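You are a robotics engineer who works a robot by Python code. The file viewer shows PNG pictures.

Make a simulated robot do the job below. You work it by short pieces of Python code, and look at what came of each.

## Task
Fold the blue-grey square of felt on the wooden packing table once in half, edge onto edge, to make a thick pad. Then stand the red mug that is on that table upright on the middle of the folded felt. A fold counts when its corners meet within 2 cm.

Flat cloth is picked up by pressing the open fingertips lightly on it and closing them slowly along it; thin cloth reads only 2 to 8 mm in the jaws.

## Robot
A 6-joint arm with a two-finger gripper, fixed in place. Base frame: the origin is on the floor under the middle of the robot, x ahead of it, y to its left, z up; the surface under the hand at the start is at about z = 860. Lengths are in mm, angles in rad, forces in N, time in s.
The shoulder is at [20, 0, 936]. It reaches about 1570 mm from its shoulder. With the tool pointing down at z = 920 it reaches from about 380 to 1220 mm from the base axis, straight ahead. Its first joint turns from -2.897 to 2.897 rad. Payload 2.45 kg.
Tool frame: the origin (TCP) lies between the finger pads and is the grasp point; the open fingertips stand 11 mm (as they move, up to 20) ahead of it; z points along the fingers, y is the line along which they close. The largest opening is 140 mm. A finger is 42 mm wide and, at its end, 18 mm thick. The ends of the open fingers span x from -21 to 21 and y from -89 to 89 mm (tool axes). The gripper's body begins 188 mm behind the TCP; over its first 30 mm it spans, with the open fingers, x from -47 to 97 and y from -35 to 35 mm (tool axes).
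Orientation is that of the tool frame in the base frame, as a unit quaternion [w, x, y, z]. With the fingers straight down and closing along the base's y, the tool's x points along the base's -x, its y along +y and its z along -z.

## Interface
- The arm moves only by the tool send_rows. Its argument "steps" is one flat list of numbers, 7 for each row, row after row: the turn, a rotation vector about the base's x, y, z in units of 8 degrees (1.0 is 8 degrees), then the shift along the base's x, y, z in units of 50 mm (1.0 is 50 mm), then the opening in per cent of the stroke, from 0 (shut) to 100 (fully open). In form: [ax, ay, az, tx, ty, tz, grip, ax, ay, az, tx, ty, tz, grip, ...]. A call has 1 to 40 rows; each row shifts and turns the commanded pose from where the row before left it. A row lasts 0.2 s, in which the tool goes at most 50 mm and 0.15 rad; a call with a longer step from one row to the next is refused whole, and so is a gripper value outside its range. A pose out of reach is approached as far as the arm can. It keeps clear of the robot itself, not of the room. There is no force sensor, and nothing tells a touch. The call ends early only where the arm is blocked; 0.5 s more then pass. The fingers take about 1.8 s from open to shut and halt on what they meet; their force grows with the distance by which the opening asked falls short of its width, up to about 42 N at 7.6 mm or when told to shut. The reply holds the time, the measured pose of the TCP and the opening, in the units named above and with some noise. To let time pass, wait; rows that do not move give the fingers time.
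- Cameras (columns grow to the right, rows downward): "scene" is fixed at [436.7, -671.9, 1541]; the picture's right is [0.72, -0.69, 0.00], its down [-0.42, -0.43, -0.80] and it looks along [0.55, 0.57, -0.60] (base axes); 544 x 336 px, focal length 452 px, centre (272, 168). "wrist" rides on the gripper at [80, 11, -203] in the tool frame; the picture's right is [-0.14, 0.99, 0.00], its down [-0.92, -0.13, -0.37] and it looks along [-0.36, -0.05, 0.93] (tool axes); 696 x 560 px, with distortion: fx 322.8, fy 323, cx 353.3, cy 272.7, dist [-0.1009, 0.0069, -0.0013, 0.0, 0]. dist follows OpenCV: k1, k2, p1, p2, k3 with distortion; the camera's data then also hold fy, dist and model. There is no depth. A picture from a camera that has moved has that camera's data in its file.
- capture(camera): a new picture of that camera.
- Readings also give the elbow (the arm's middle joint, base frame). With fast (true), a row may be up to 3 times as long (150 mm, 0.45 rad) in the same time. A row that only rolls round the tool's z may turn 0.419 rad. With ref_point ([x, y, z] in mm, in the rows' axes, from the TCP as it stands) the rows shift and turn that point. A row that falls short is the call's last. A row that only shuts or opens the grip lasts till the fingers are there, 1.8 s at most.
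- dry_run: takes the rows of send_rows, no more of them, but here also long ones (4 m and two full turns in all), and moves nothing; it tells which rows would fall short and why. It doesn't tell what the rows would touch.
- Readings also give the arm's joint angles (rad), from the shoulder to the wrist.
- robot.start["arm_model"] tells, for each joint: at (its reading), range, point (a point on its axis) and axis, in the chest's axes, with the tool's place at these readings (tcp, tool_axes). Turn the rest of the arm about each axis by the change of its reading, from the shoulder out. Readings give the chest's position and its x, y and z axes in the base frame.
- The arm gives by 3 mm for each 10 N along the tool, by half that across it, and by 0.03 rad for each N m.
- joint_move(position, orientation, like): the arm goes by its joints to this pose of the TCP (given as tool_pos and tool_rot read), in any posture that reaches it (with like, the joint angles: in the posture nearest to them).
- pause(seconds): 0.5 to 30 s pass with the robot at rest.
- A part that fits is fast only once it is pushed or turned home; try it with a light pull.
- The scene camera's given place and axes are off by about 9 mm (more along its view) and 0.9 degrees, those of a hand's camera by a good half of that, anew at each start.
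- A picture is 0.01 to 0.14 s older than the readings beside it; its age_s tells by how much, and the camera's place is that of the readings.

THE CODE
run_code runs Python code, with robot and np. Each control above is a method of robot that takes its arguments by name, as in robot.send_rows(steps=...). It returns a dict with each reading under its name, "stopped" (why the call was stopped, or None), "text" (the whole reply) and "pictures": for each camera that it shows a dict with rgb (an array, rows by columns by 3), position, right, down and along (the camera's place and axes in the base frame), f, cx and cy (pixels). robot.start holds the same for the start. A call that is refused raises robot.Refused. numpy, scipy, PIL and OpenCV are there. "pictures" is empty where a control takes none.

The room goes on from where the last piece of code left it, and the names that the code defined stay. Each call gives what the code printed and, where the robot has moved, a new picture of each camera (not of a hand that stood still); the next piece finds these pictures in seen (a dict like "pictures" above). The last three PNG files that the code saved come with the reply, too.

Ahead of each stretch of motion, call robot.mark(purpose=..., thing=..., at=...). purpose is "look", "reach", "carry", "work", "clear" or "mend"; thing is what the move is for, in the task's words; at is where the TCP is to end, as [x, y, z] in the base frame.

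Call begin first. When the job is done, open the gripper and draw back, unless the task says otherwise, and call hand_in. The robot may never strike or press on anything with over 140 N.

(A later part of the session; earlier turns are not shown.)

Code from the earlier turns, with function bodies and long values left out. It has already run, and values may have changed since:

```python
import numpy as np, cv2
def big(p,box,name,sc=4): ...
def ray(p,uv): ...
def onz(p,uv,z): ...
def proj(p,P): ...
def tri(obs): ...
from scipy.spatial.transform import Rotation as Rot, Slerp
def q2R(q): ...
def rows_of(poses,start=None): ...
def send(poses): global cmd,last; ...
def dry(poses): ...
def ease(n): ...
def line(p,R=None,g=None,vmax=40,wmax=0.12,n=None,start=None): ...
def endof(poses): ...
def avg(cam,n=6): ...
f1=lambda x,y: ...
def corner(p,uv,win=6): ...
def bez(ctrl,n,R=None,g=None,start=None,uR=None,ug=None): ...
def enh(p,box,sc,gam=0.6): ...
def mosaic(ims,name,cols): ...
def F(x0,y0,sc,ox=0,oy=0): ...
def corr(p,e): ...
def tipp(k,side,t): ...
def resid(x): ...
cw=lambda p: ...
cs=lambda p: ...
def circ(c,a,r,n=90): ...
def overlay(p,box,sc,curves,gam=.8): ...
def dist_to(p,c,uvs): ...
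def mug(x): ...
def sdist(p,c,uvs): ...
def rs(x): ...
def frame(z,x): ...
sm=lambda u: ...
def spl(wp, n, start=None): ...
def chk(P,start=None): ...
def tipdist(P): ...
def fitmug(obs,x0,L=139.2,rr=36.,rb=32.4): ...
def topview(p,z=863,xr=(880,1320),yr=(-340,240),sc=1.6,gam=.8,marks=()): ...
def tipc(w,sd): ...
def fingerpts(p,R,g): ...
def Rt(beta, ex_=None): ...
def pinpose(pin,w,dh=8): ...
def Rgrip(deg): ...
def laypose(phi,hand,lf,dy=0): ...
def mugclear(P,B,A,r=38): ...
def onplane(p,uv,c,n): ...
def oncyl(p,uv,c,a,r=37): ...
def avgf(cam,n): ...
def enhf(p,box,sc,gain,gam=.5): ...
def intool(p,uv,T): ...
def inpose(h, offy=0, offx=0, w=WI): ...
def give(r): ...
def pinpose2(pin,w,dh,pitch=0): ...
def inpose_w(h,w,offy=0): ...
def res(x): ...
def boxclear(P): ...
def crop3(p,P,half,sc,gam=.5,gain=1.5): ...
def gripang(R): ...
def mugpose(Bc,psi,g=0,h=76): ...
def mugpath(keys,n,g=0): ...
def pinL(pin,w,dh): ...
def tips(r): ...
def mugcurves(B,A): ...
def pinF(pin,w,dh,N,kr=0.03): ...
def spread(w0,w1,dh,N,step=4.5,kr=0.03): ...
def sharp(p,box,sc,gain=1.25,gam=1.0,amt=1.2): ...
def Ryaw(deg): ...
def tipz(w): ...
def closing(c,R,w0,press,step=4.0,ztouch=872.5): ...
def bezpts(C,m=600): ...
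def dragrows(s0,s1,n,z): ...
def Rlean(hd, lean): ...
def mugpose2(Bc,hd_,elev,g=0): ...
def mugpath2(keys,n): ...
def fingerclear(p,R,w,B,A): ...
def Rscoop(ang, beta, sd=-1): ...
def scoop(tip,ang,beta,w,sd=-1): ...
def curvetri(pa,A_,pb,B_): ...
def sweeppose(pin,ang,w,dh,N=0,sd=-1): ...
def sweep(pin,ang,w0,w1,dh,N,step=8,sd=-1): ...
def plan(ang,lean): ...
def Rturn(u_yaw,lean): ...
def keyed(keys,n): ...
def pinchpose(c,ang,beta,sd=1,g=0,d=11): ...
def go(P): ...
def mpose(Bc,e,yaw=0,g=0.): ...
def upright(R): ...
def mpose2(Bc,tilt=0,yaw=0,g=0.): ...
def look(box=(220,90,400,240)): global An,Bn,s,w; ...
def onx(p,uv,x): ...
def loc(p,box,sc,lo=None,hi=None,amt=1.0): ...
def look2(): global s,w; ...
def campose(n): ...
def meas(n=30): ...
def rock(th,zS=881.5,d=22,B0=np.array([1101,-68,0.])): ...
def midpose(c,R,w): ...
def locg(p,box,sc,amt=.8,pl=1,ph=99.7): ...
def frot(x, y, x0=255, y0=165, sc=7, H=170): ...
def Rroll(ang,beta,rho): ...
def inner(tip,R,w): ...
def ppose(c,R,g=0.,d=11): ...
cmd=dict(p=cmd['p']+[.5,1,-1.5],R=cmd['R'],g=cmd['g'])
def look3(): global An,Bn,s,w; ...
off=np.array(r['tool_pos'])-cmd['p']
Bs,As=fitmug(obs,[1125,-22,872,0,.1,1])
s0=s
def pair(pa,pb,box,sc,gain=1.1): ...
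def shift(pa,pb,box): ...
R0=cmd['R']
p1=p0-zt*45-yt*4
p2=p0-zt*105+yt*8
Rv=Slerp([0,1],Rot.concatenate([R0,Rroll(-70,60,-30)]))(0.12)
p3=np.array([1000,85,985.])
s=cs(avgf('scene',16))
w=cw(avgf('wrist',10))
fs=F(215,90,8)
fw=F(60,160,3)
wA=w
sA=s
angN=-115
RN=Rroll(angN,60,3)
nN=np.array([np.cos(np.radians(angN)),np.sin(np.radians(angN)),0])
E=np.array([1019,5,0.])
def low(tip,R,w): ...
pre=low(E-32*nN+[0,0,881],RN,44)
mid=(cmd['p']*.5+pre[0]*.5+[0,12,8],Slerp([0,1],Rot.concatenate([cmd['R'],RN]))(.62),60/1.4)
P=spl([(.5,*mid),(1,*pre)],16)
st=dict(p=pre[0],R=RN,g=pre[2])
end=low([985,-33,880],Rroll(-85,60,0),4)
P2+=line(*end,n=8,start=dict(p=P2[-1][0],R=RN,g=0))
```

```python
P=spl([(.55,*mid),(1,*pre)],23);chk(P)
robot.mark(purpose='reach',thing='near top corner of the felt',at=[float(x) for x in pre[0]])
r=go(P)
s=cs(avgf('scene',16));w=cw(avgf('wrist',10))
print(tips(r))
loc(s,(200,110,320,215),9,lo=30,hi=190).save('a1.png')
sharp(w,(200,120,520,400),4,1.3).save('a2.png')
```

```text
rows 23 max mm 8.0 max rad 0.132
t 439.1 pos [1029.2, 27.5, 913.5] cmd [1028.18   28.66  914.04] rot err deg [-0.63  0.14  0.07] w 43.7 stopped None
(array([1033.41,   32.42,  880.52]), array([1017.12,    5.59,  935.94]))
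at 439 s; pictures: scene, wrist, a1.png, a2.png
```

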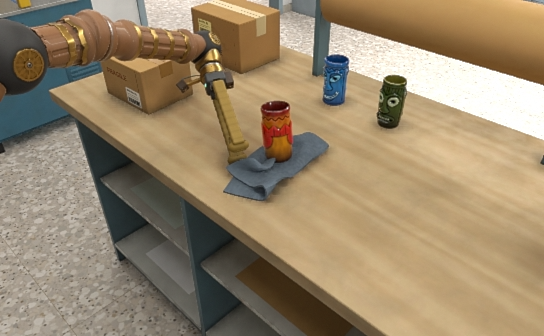

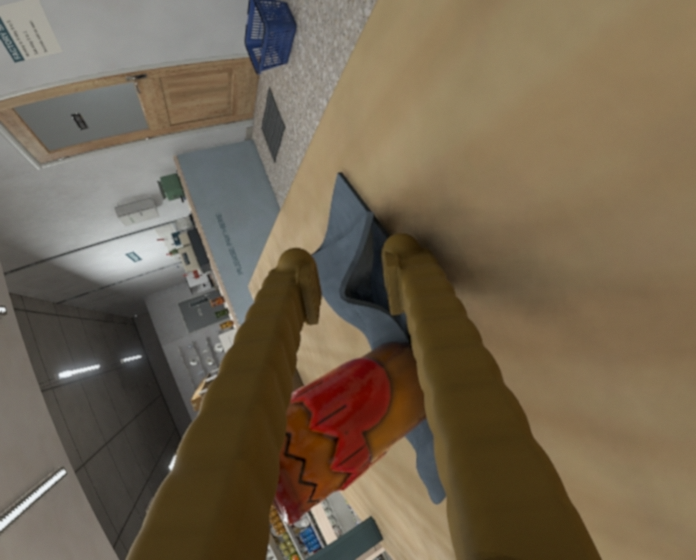

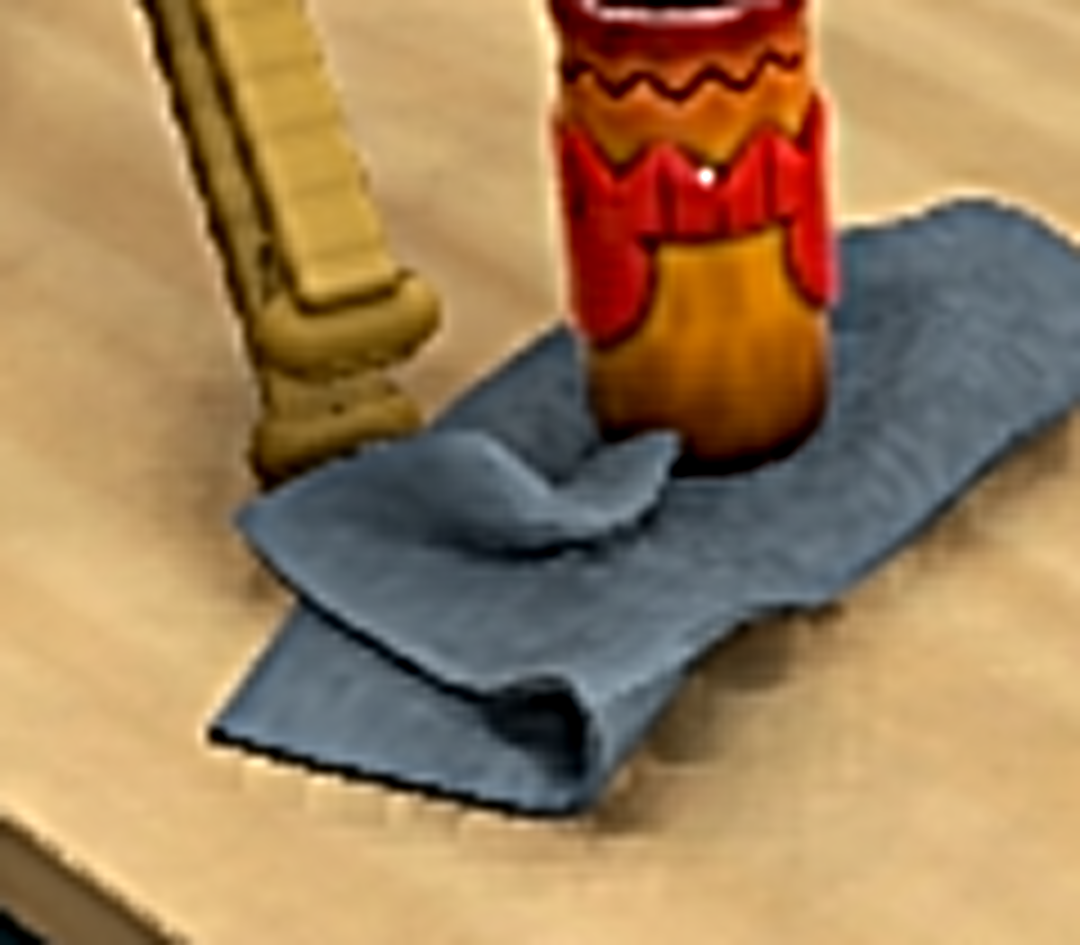

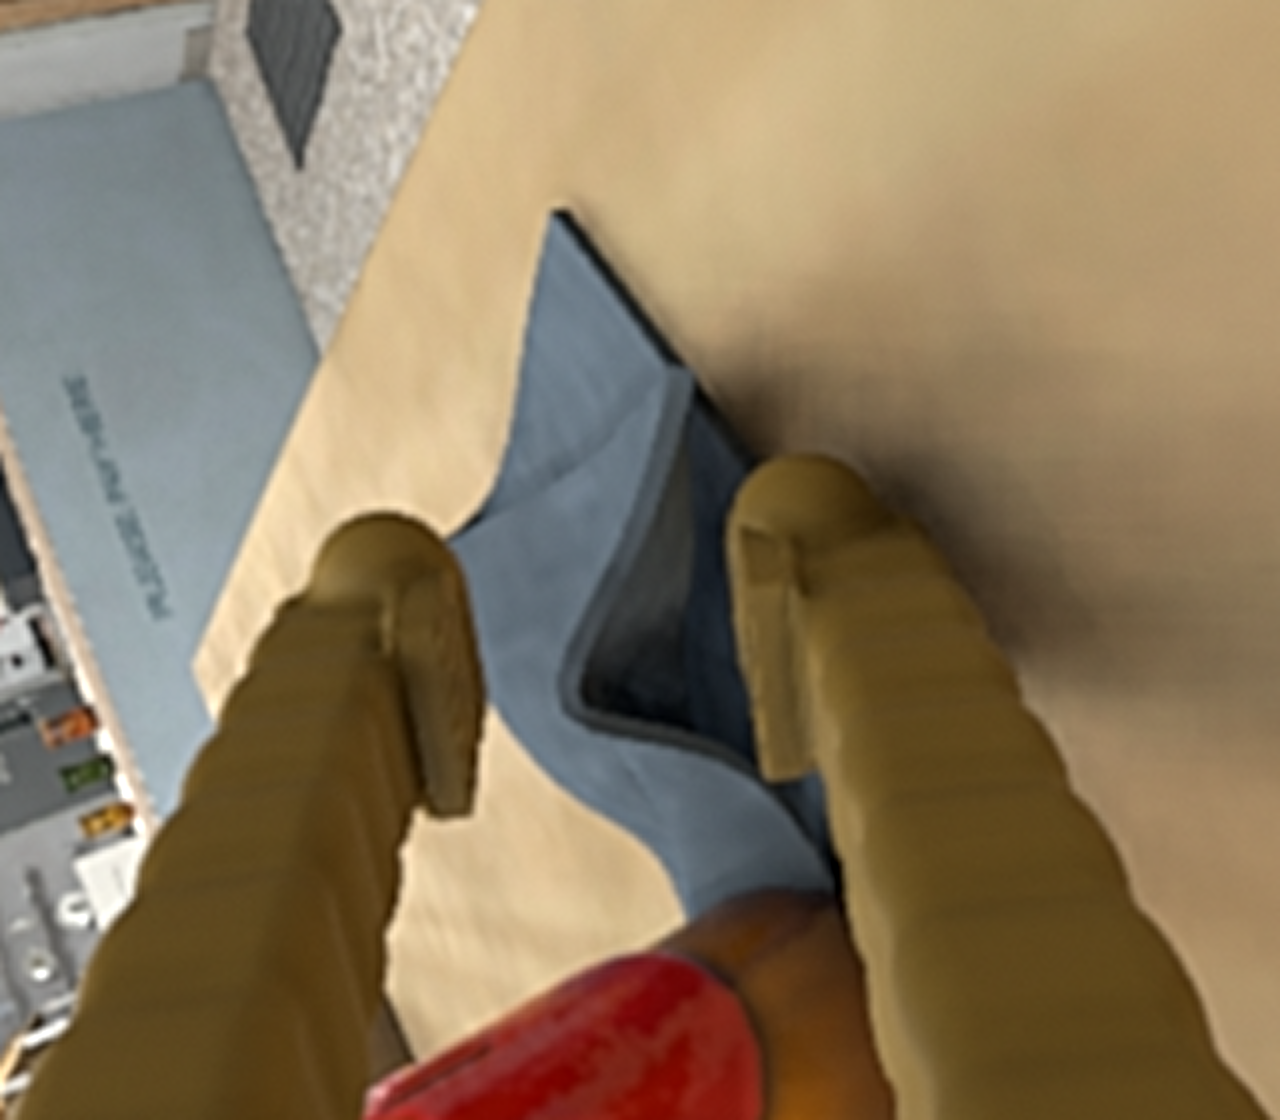

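```python
fw2=F(200,120,4)
print('NL',tri([(wA,fw(995,357)),(w,fw2(682,368))]))
curvetri(wA,[fw(975,343),fw(950,320),fw(920,285),fw(890,235),fw(862,192),fw(830,222),fw(790,250)],w,[fw2(682,368),fw2(660,470),fw2(628,550),fw2(590,625),fw2(570,690),fw2(590,718),fw2(680,735),fw2(750,765),fw2(820,850)])
print('NR',tri([(s,fs(68,812)),(w,fw2(560,210))]))
print(onz(w,fw2(553,213),866))
```

```text
NL (array([988.59,  30.91, 882.59]), [np.float64(1.6766278386596085), np.float64(1.6766278386597124)])
[993.9  28.3 885.2] 0.0 0.3
[1002.5   22.3  889. ] 0.1 0.9
[1012.8   13.3  895.6] 0.1 1.8
[1023.9   -0.9  903.6] 0.1 3.0
[1035.8  -16.1  906.6] 0.1 4.2
[1053.1  -17.2  886. ] 0.1 6.2
[1070.2  -10.5  876.6] 0.1 7.4
NR (array([937.4 , -23.98, 864.42]), [np.float64(0.6950085911171103), np.float64(0.6950085911174299)])
[936.98 -23.96 866.  ]
at 439 s; pictures: none, as the robot has not moved
```

```python
E=np.array([1016,10,0.]);tipN=E+15*nN+[0,0,876]
P=spl([(.45,*low(E-12*nN+[2,0,876],RN,42)),(1,*low(tipN,RN,36))],7)
ws=[30,24,18,12,7,3,0]
for k,w_ in enumerate(ws):
    wl=([36]+ws)[k];t_=tipN+[0,0,min(k,4)*1.0]
    P.append((low(t_,RN,max(wl,3))[0],RN,w_/1.4))
P.append((P[-1][0],RN,0.))
chk(P)
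robot.mark(purpose='reach',thing='near top corner of the felt',at=[float(x) for x in P[-1][0]])
r=go(P)
s=cs(avgf('scene',16));w=cw(avgf('wrist',10))
print(tips(r),'rim',shift(sA,s,(264,100,292,123)))
loc(s,(200,110,320,215),9,lo=30,hi=190).save('a1.png')
sharp(w,(200,120,520,400),4,1.3).save('a2.png')
```

```text
rows 15 max mm 9.0 max rad 0.0
t 442.4 pos [1012.1, -1.6, 893.2] cmd [1010.61   -0.14  895.3 ] rot err deg [-0.4   0.47  0.26] w 2.4 stopped None
(array([1010.98,   -5.28,  878.2 ]), array([1005.39,  -14.81,  897.69])) rim (array([-1.5 ,  1.69], dtype=float32), 0.9059179264790518)
at 444 s; pictures: scene, wrist, a1.png, a2.png
```

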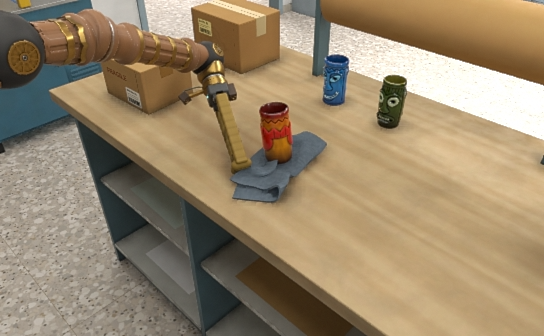

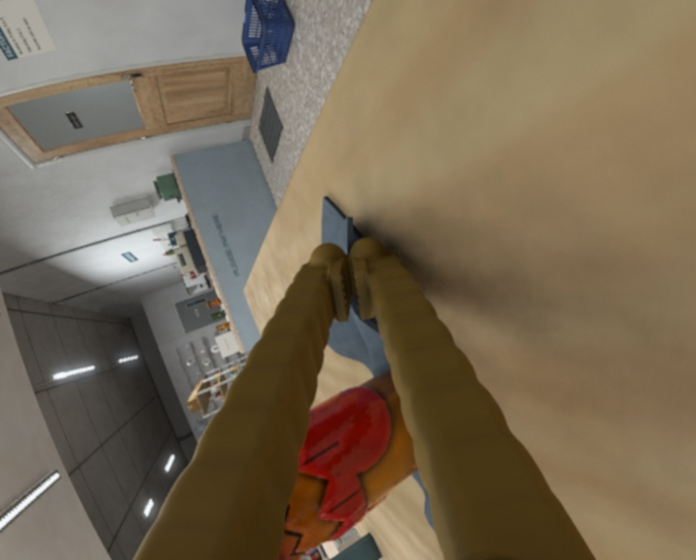

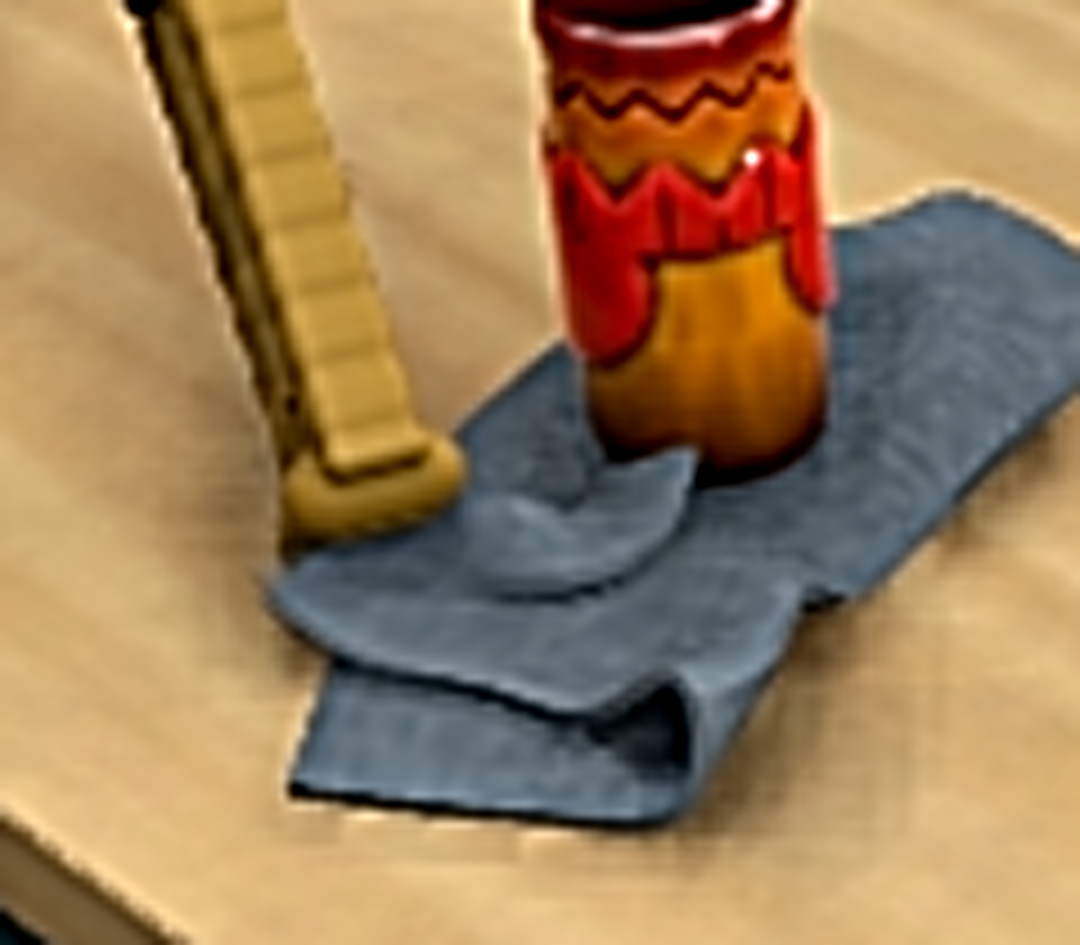

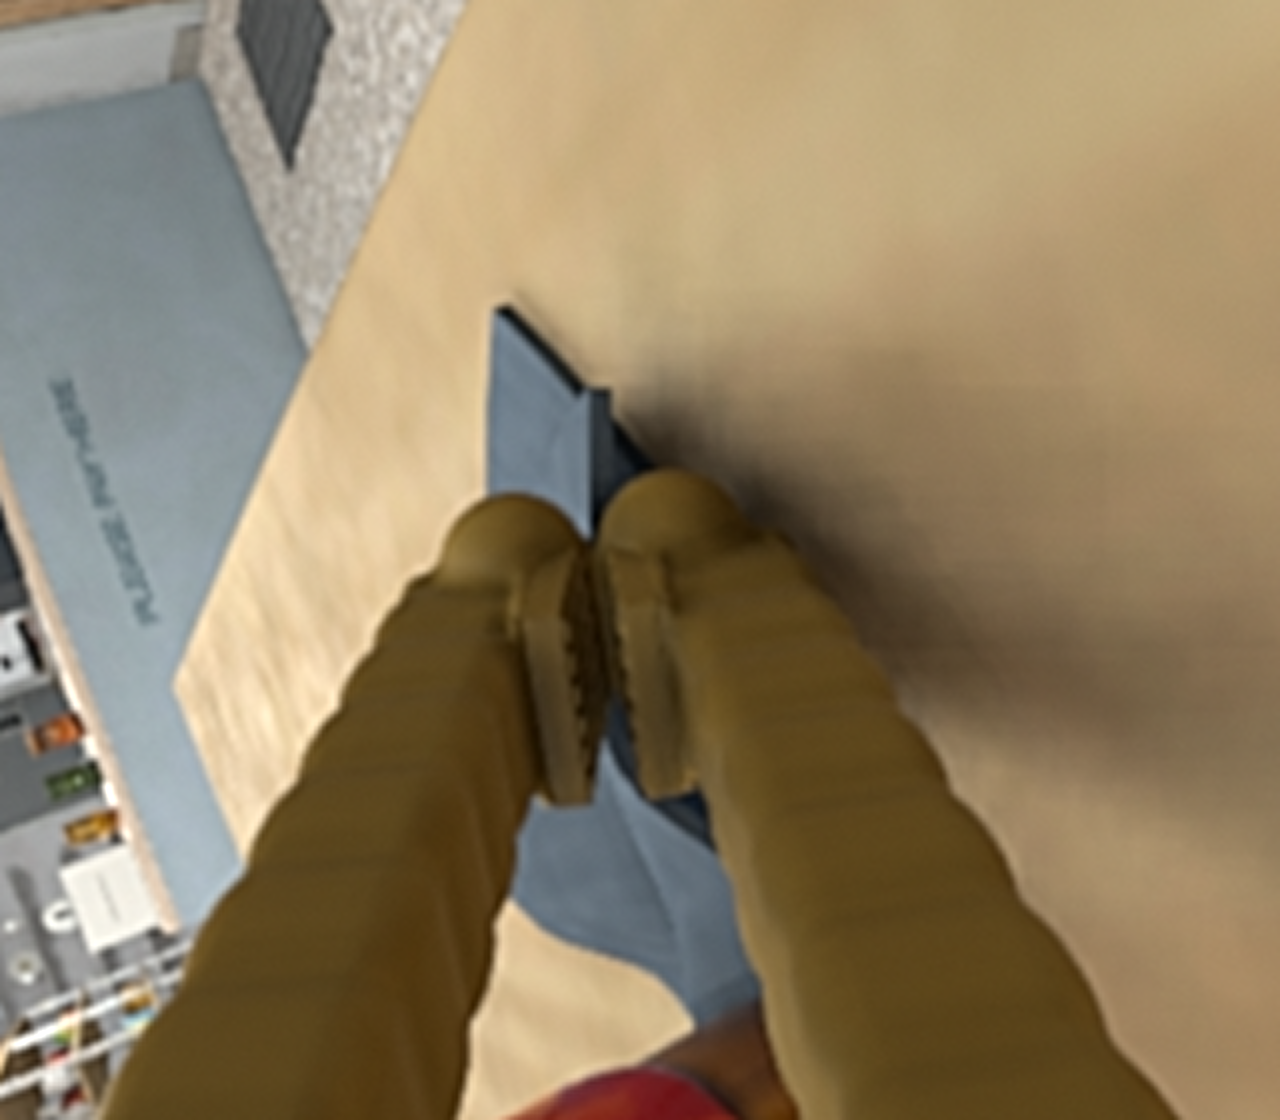

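```python
fs2=F(200,110,9)
print('NL',tri([(s,fs2(266,590)),(w,fw2(598,390))]))
print('NR',tri([(s,fs2(290,790)),(w,fw2(500,310))]),onz(s,fs2(290,790),866))
print('fold',onz(s,fs2(660,822),866))
pair(sA,s,(215,90,345,215),5.5,1.35).save('a1.png')
topview(s,868,xr=(880,1300),yr=(-220,110),sc=2.5).save('a2.png')
print(robot.capture(camera='scene')['width'] if 'width' in robot.capture(camera='scene') else '')
sharp(w,(290,200,420,340),9,2.0).save('a3.png')
```

```text
NL (array([974.15,  -3.35, 879.4 ]), [np.float64(1.9694867618087546), np.float64(1.9694867618088225)])
NR (array([937.18, -56.91, 865.43]), [np.float64(0.502696690543844), np.float64(0.5026966905438673)]) [936.22 -57.36 866.  ]
fold [ 993.46 -134.13  866.  ]
at 444 s; pictures: a1.png, a2.png, a3.png
```

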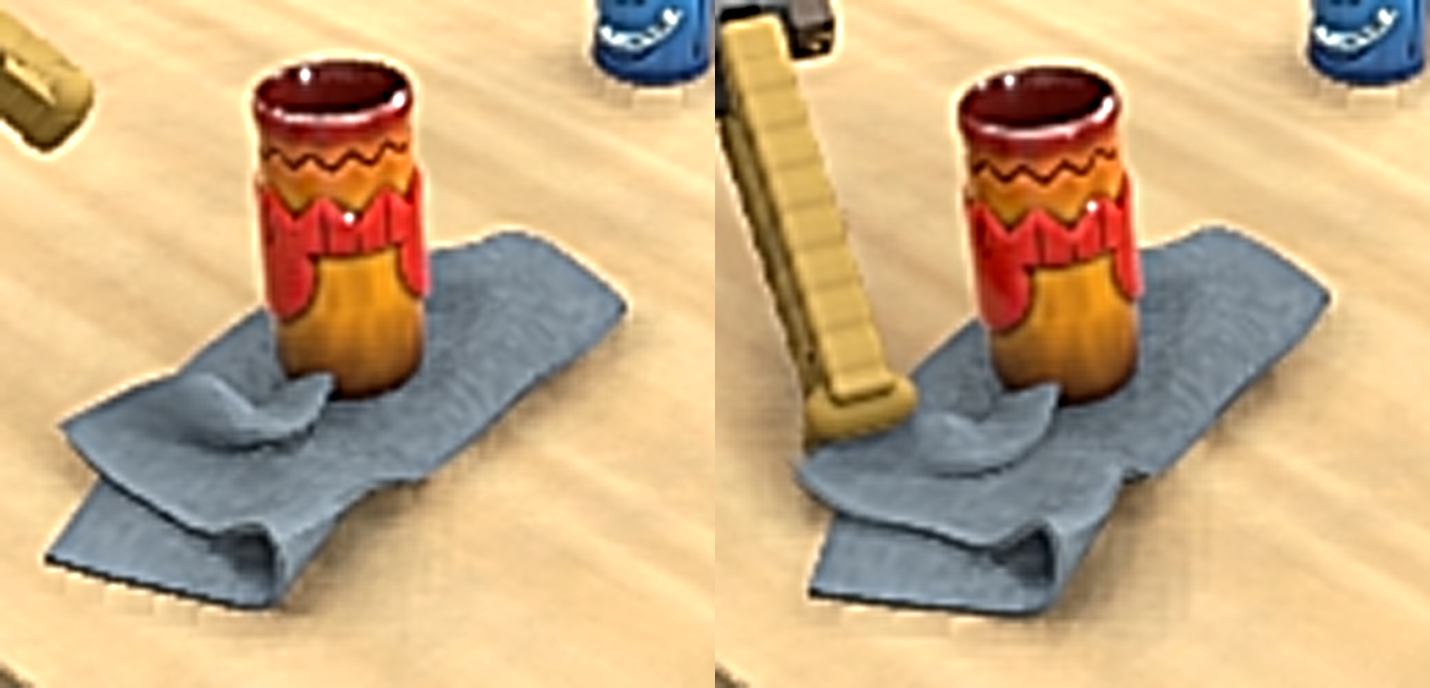

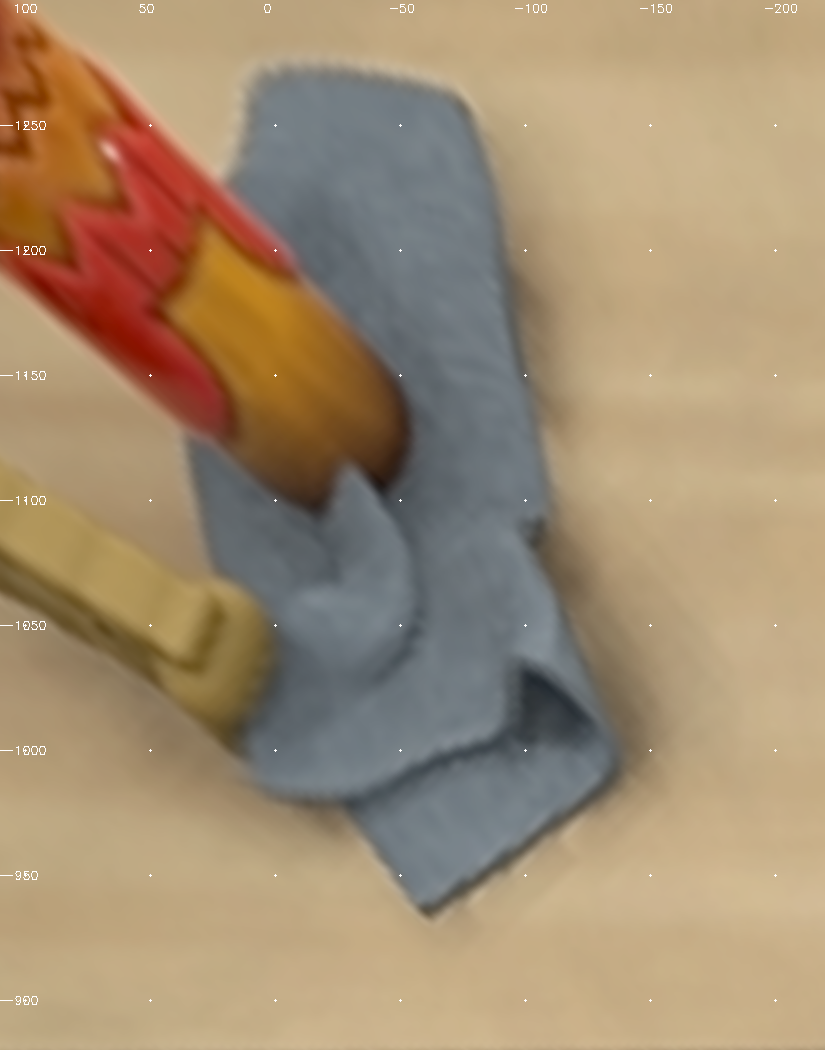

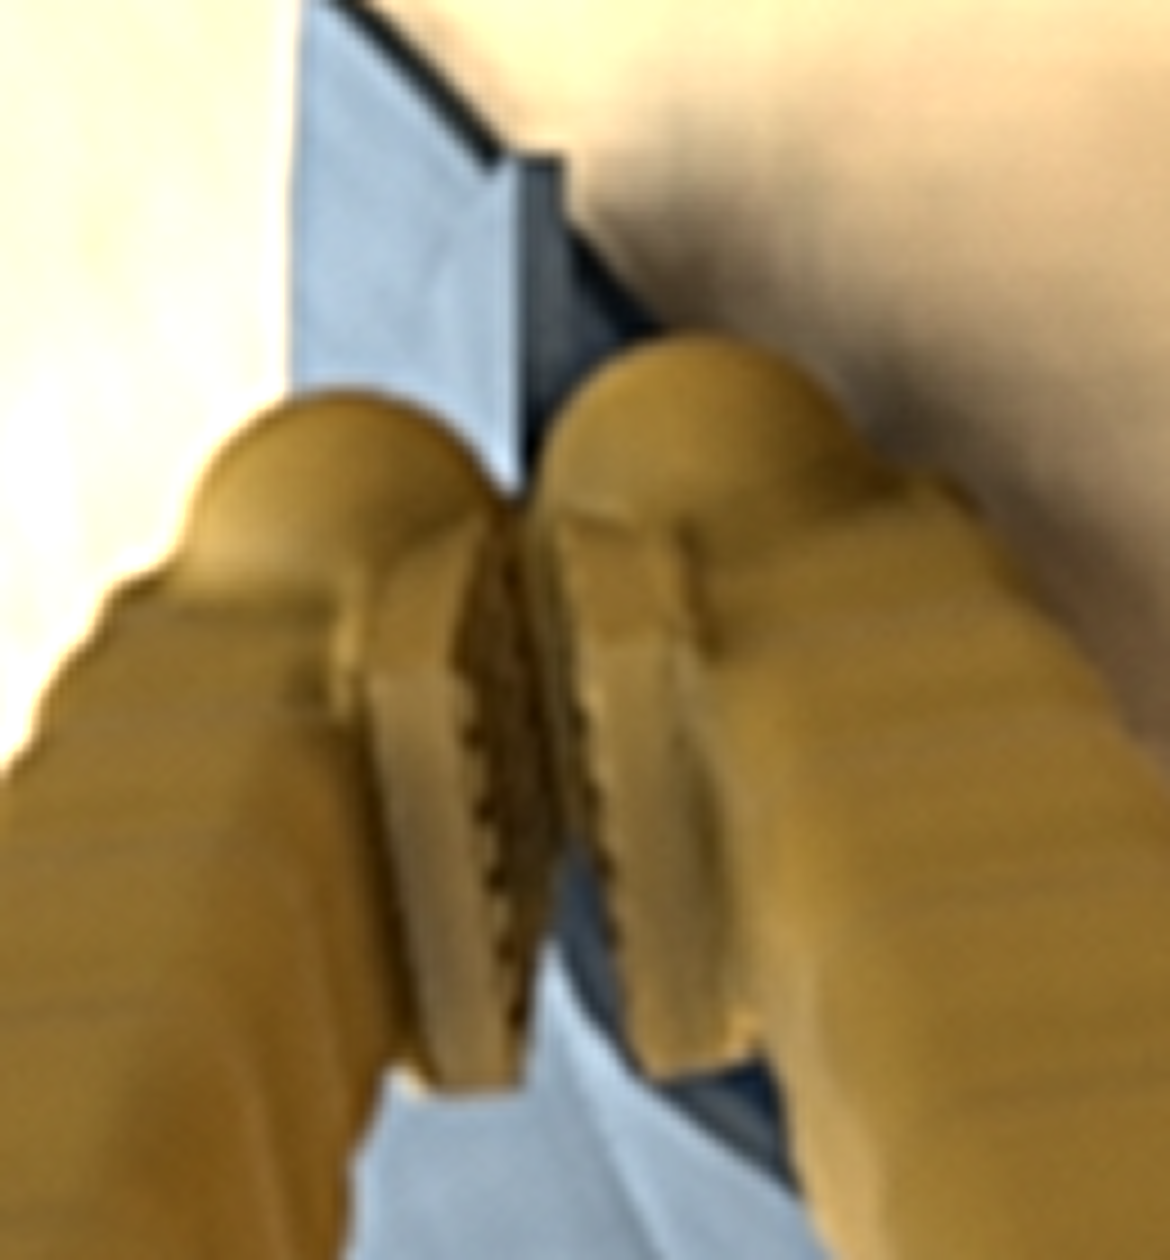

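```python
sB=s;wB=w
c0=cmd['p']+cmd['R'].apply([0,0,11]);print(c0)
R1=Rroll(-100,62,0)
P=spl([(.4,*ppose(c0+[-2,-6,11],Rroll(-111,61,2))),(1,*ppose(c0+[-8,-24,20],R1))],9);chk(P)
robot.mark(purpose='work',thing='fold the felt: near corner onto near corner',at=[float(x) for x in P[-1][0]])
r=go(P)
s=cs(avgf('scene',16));w=cw(avgf('wrist',10))
print(tips(r),'rim',shift(sB,s,(264,100,292,123)))
pair(sB,s,(215,90,345,215),5.5,1.35).save('a1.png')
sharp(w,(200,120,520,400),4,1.6).save('a2.png')
```

```text
[1006.58   -8.77  889.8 ]
rows 9 max mm 5.2 max rad 0.052
t 445.8 pos [1000.8, -25.2, 911.5] cmd [1000.27  -23.21  914.97] rot err deg [-0.23  0.15  0.42] w 0.2 stopped None
(array([999.99, -29.83, 897.61]), array([998.46, -39.11, 915.49])) rim (array([1.01, 0.19], dtype=float32), 0.9876139211349828)
at 446 s; pictures: scene, wrist, a1.png, a2.png
```

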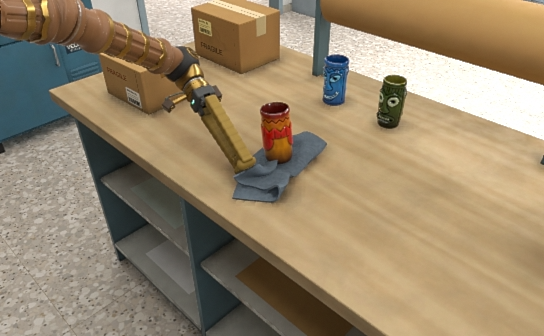

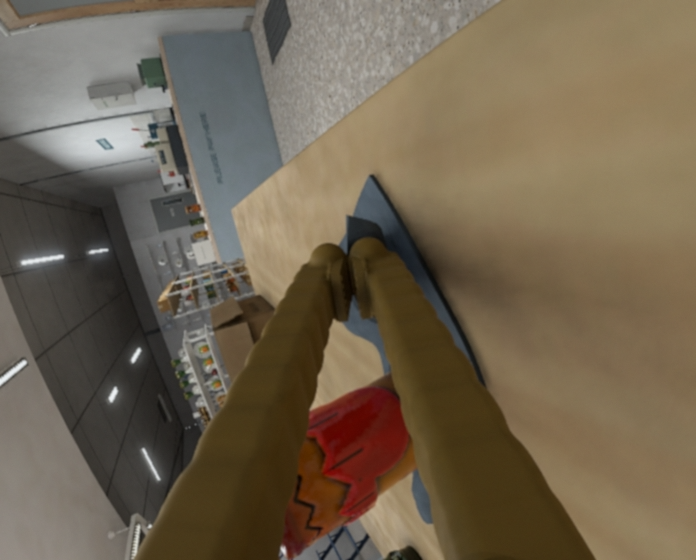

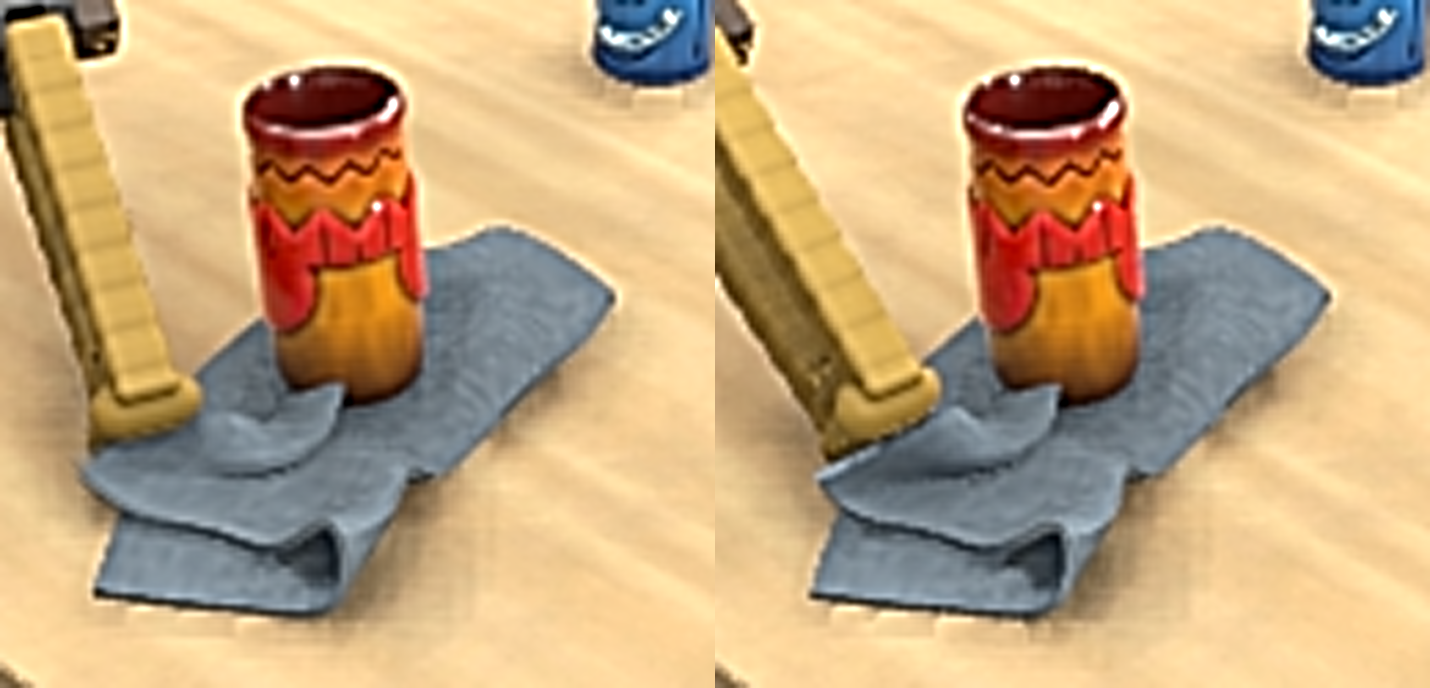

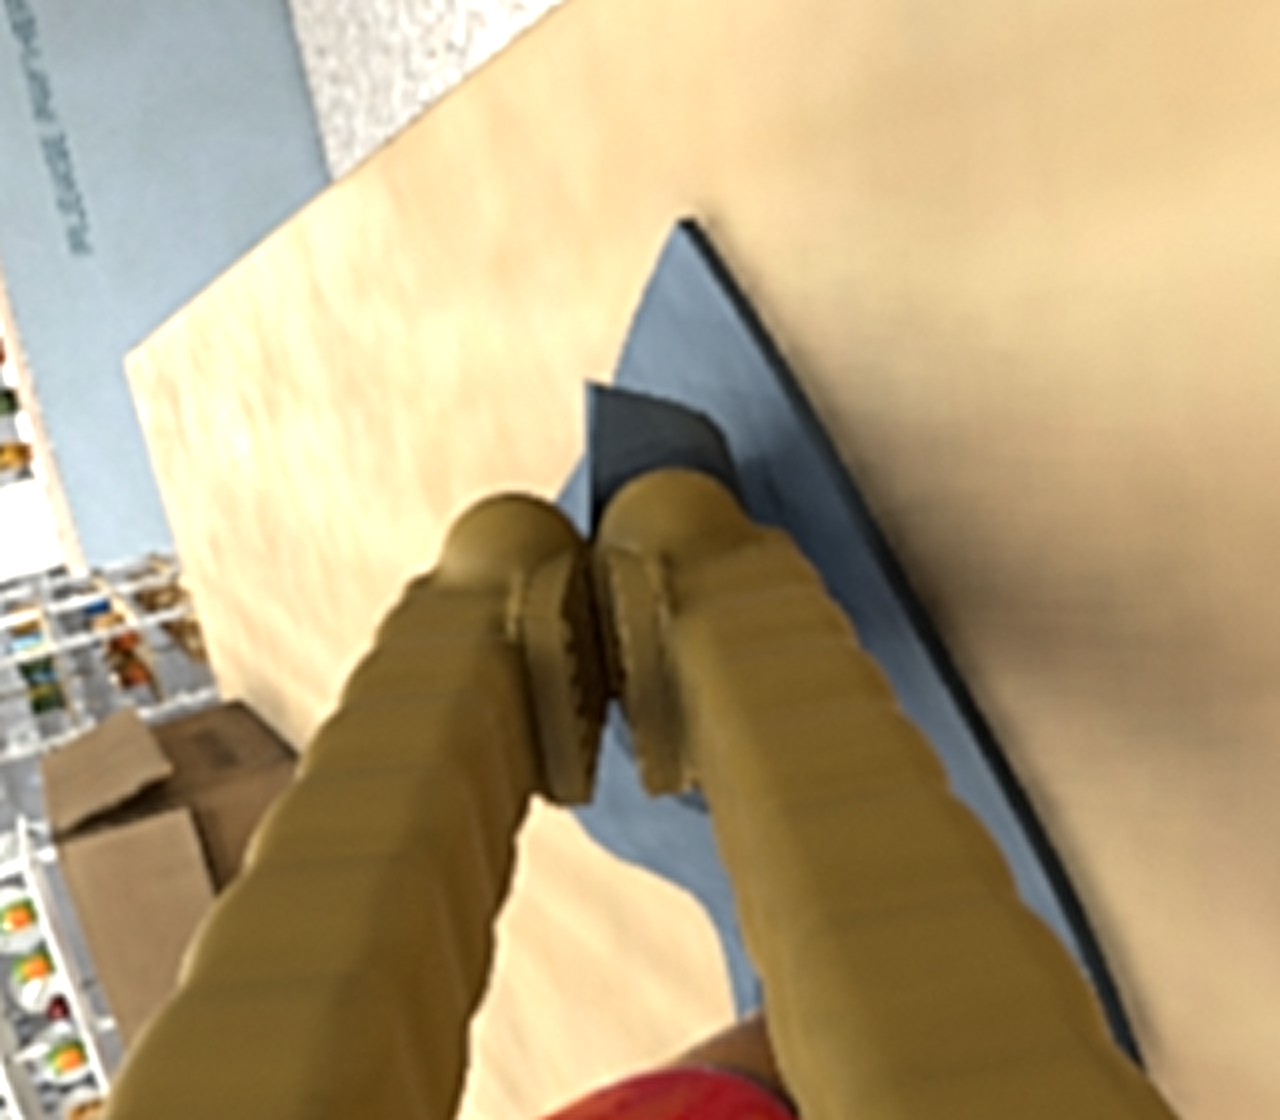

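```python
loc(s,(222,140,312,210),12,lo=30,hi=190).save('a1.png')
fs3=F(215,90,5.5,715,0)
print('NL',tri([(s,fs3(817,478)),(w,fw2(588,382))]))
print('NR',tri([(s,fs3(810,594)),(w,fw2(685,222))]))
curvetri(w,[fw2(630,388),fw2(680,402),fw2(715,425),fw2(730,470)],s,[fs3(817,478),fs3(830,497),fs3(860,515),fs3(900,528),fs3(985,547)])
for uv in [(685,222),(760,330),(830,460),(900,580),(980,740),(1060,890),(1130,1050)]: print(onz(w,fw2(*uv),865))
```

```text
NL (array([960.87, -36.32, 901.22]), [np.float64(0.736589503559876), np.float64(0.7365895035597643)])
NR (array([936.33, -56.76, 864.57]), [np.float64(0.42649489191525064), np.float64(0.4264948919152952)])
[963.8 -40.3 891.8] 0.8 1.0
[968.1 -34.7 886. ] 1.1 1.0
[972.4 -30.8 881.8] 0.3 1.0
[982.4 -44.8 872.3] 0.1 2.3
[936.03 -55.63 865.  ]
[958.34 -37.15 865.  ]
[982.24 -22.98 865.  ]
[1002.73   -9.09  865.  ]
[1028.61    5.01  865.  ]
[1051.27   19.01  865.  ]
[1075.64   30.23  865.  ]
at 446 s; pictures: a1.png
```

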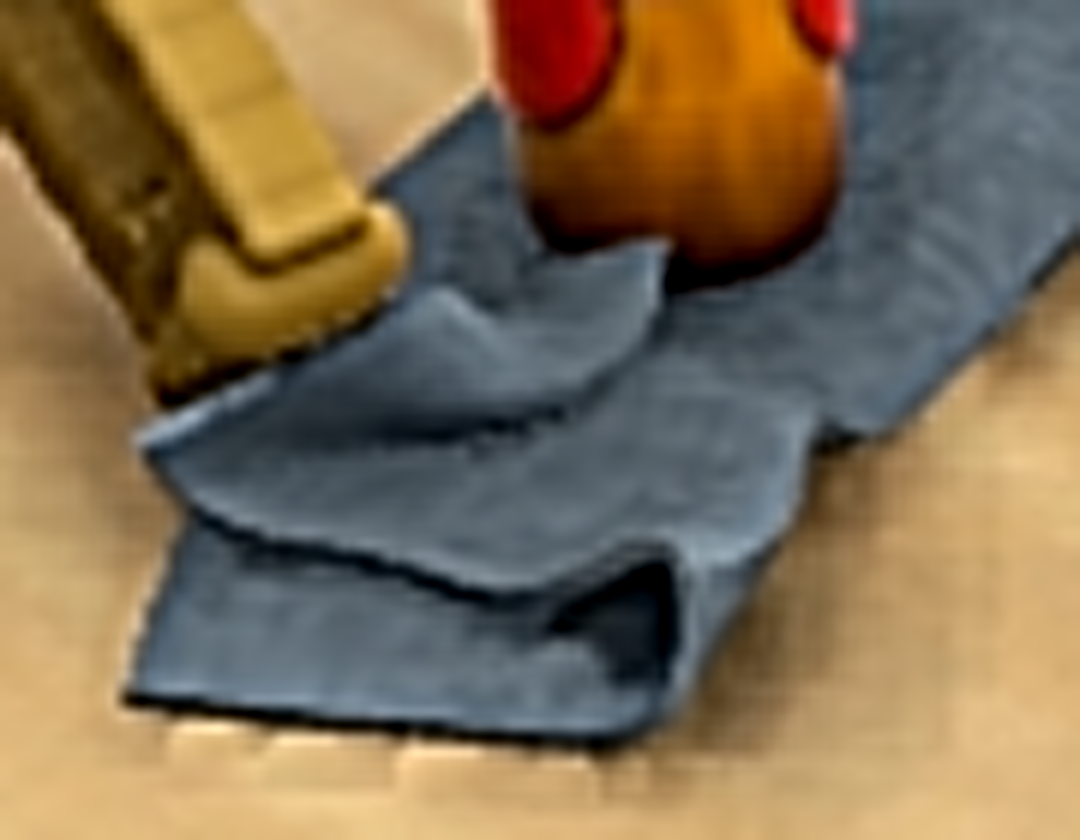

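```python
sC=s
c1=cmd['p']+cmd['R'].apply([0,0,11])
R2=Rroll(-103,62,0)
P=spl([(.5,*ppose([995,-19,902],Rroll(-101,62,0))),(1,*ppose([991,-4,890],R2))],7)
robot.mark(purpose='work',thing='fold the felt: lay the near corner flat',at=[float(x) for x in P[-1][0]])
chk(P);r=go(P)
s=cs(avgf('scene',16));w=cw(avgf('wrist',10))
print(tips(r),'rim',shift(sC,s,(264,100,292,123)))
pair(sC,s,(215,90,345,215),5.5,1.35).save('a1.png')
sharp(w,(200,120,520,400),4,1.6).save('a2.png')
```

```text
rows 7 max mm 7.2 max rad 0.013
t 447.5 pos [994.1, 4.7, 895.2] cmd [993.18   5.46 895.16] rot err deg [-0.17 -0.05  0.18] w 0.2 stopped None
(array([993.08,   0.13, 881.3 ]), array([990.96,  -9.06, 899.17])) rim (array([-0.67,  0.1 ], dtype=float32), 0.9849691532417629)
at 448 s; pictures: scene, wrist, a1.png, a2.png
```

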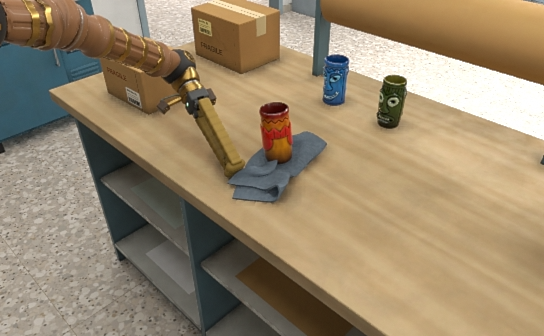

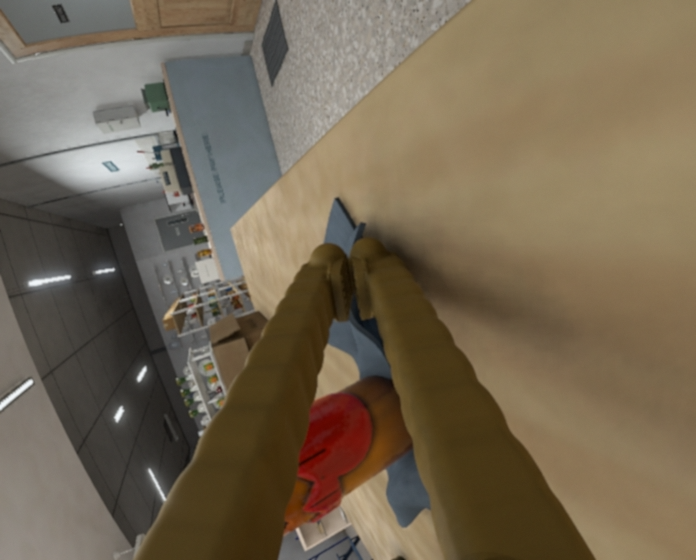

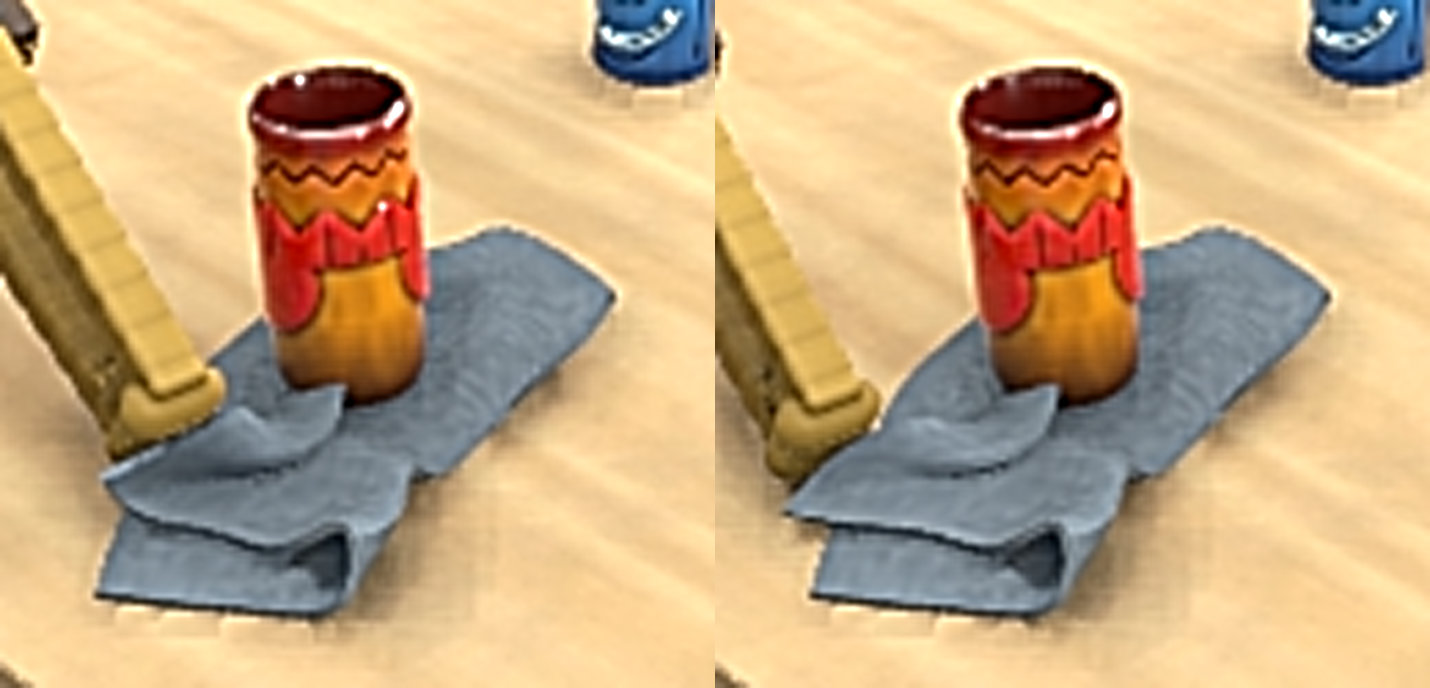

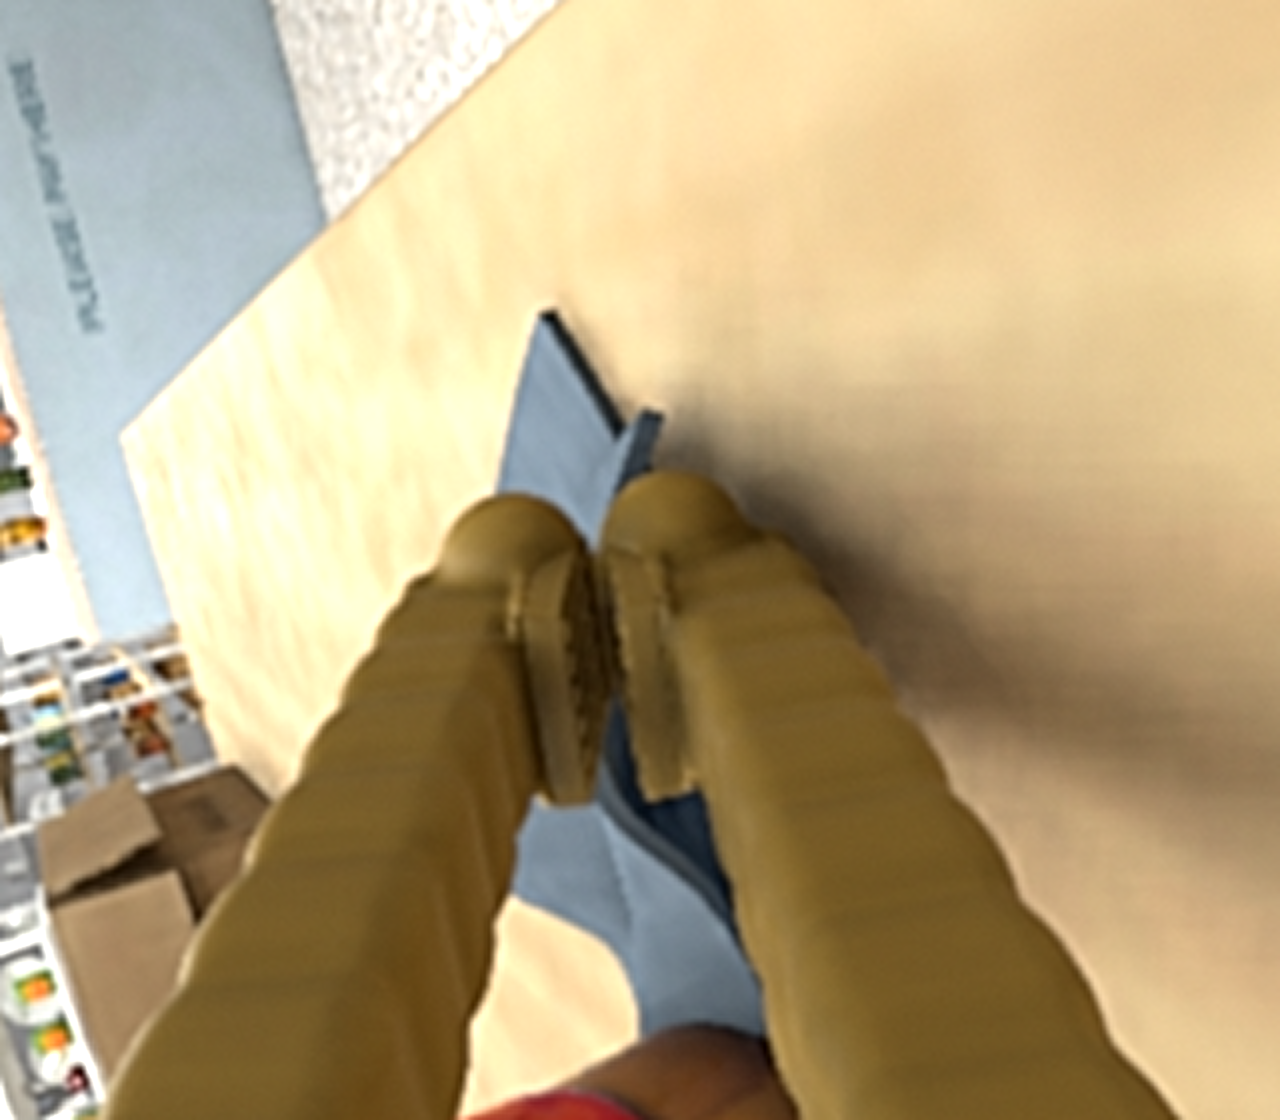

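```python
sD=s
c1=cmd['p']+cmd['R'].apply([0,0,11])
R3=Rroll(-72,12,0)
hov=midpose([1005,-108,950],R3,72)
Rm=Slerp([0,1],Rot.concatenate([cmd['R'],R3]))
P=spl([(.15,*ppose(c1+[2,11,5],cmd['R'],10)),(.35,*ppose(c1+[0,8,42],Rm(.15),20)),(.65,*ppose([997,-40,952],Rm(.6),38)),(1,*hov)],19);chk(P)
for p,R,g in P:
    w_=g*1.4;print(p.round(0),round(w_),(p+R.apply(tipc(w_,1))).round(0),(p+R.apply(tipc(w_,-1))).round(0),round(min(c[0] for c in fingerclear(p,R,w_,Bs,As))),'wrist',(p-335*R.apply([0,0,1])).round(0))
print(robot.dry_run(steps=rows_of(P)[0])['text'])
```

```text
rows 19 max mm 14.4 max rad 0.09
[994.   9. 896.] 3 [993.   5. 881.] [990.  -6. 901.] 72 wrist [1060.  297. 1053.]
[995.  14. 898.] 9 [994.  11. 880.] [991.  -2. 906.] 72 wrist [1061.  302. 1055.]
[995.  16. 901.] 15 [995.  15. 880.] [991.  -1. 911.] 72 wrist [1062.  305. 1058.]
[995.  16. 909.] 18 [994.  16. 887.] [991.  -2. 920.] 73 wrist [1058.  302. 1071.]
[994.  15. 921.] 22 [994.  17. 897.] [990.  -5. 933.] 73 wrist [1052.  296. 1094.]
[993.  14. 933.] 26 [993.  17. 908.] [989.  -8. 946.] 74 wrist [1044.  288. 1119.]
[993.  12. 940.] 29 [992.  18. 914.] [990. -11. 954.] 73 wrist [1036.  278. 1139.]
[993.   7. 946.] 34 [993.  16. 919.] [991. -18. 960.] 72 wrist [1028.  262. 1160.]
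[994.  -1. 952.] 39 [993.  12. 923.] [993. -29. 965.] 71 wrist [1020.  240. 1183.]
[995. -10. 956.] 43 [993.   6. 927.] [995. -41. 969.] 70 wrist [1011.  213. 1206.]
[996. -21. 960.] 48 [993.  -0. 931.] [998. -54. 972.] 69 wrist [1003.  183. 1226.]
[997. -31. 961.] 52 [993.  -7. 933.] [1000.  -66.  972.] 70 wrist [ 997.  153. 1241.]
[998. -41. 961.] 56 [993. -14. 934.] [1003.  -79.  971.] 71 wrist [ 993.  125. 1252.]
[999. -54. 961.] 59 [992. -23. 935.] [1006.  -93.  969.] 71 wrist [ 989.   91. 1263.]
[1000.  -68.  961.] 63 [992. -34. 936.] [1010. -110.  967.] 72 wrist [ 986.   55. 1272.]
[1002.  -82.  960.] 67 [992. -46. 938.] [1013. -125.  964.] 74 wrist [ 984.   19. 1279.]
[1003.  -94.  960.] 69 [991. -55. 939.] [1016. -138.  962.] 77 wrist [ 983.  -11. 1284.]
[1004. -103.  959.] 71 [991. -63. 940.] [1018. -147.  960.] 80 wrist [ 983.  -32. 1286.]
[1004. -106.  959.] 72 [991. -65. 940.] [1019. -151.  960.] 80 wrist [ 983.  -40. 1287.]
every row is in reach
at 448 s; pictures: scene, wrist
```

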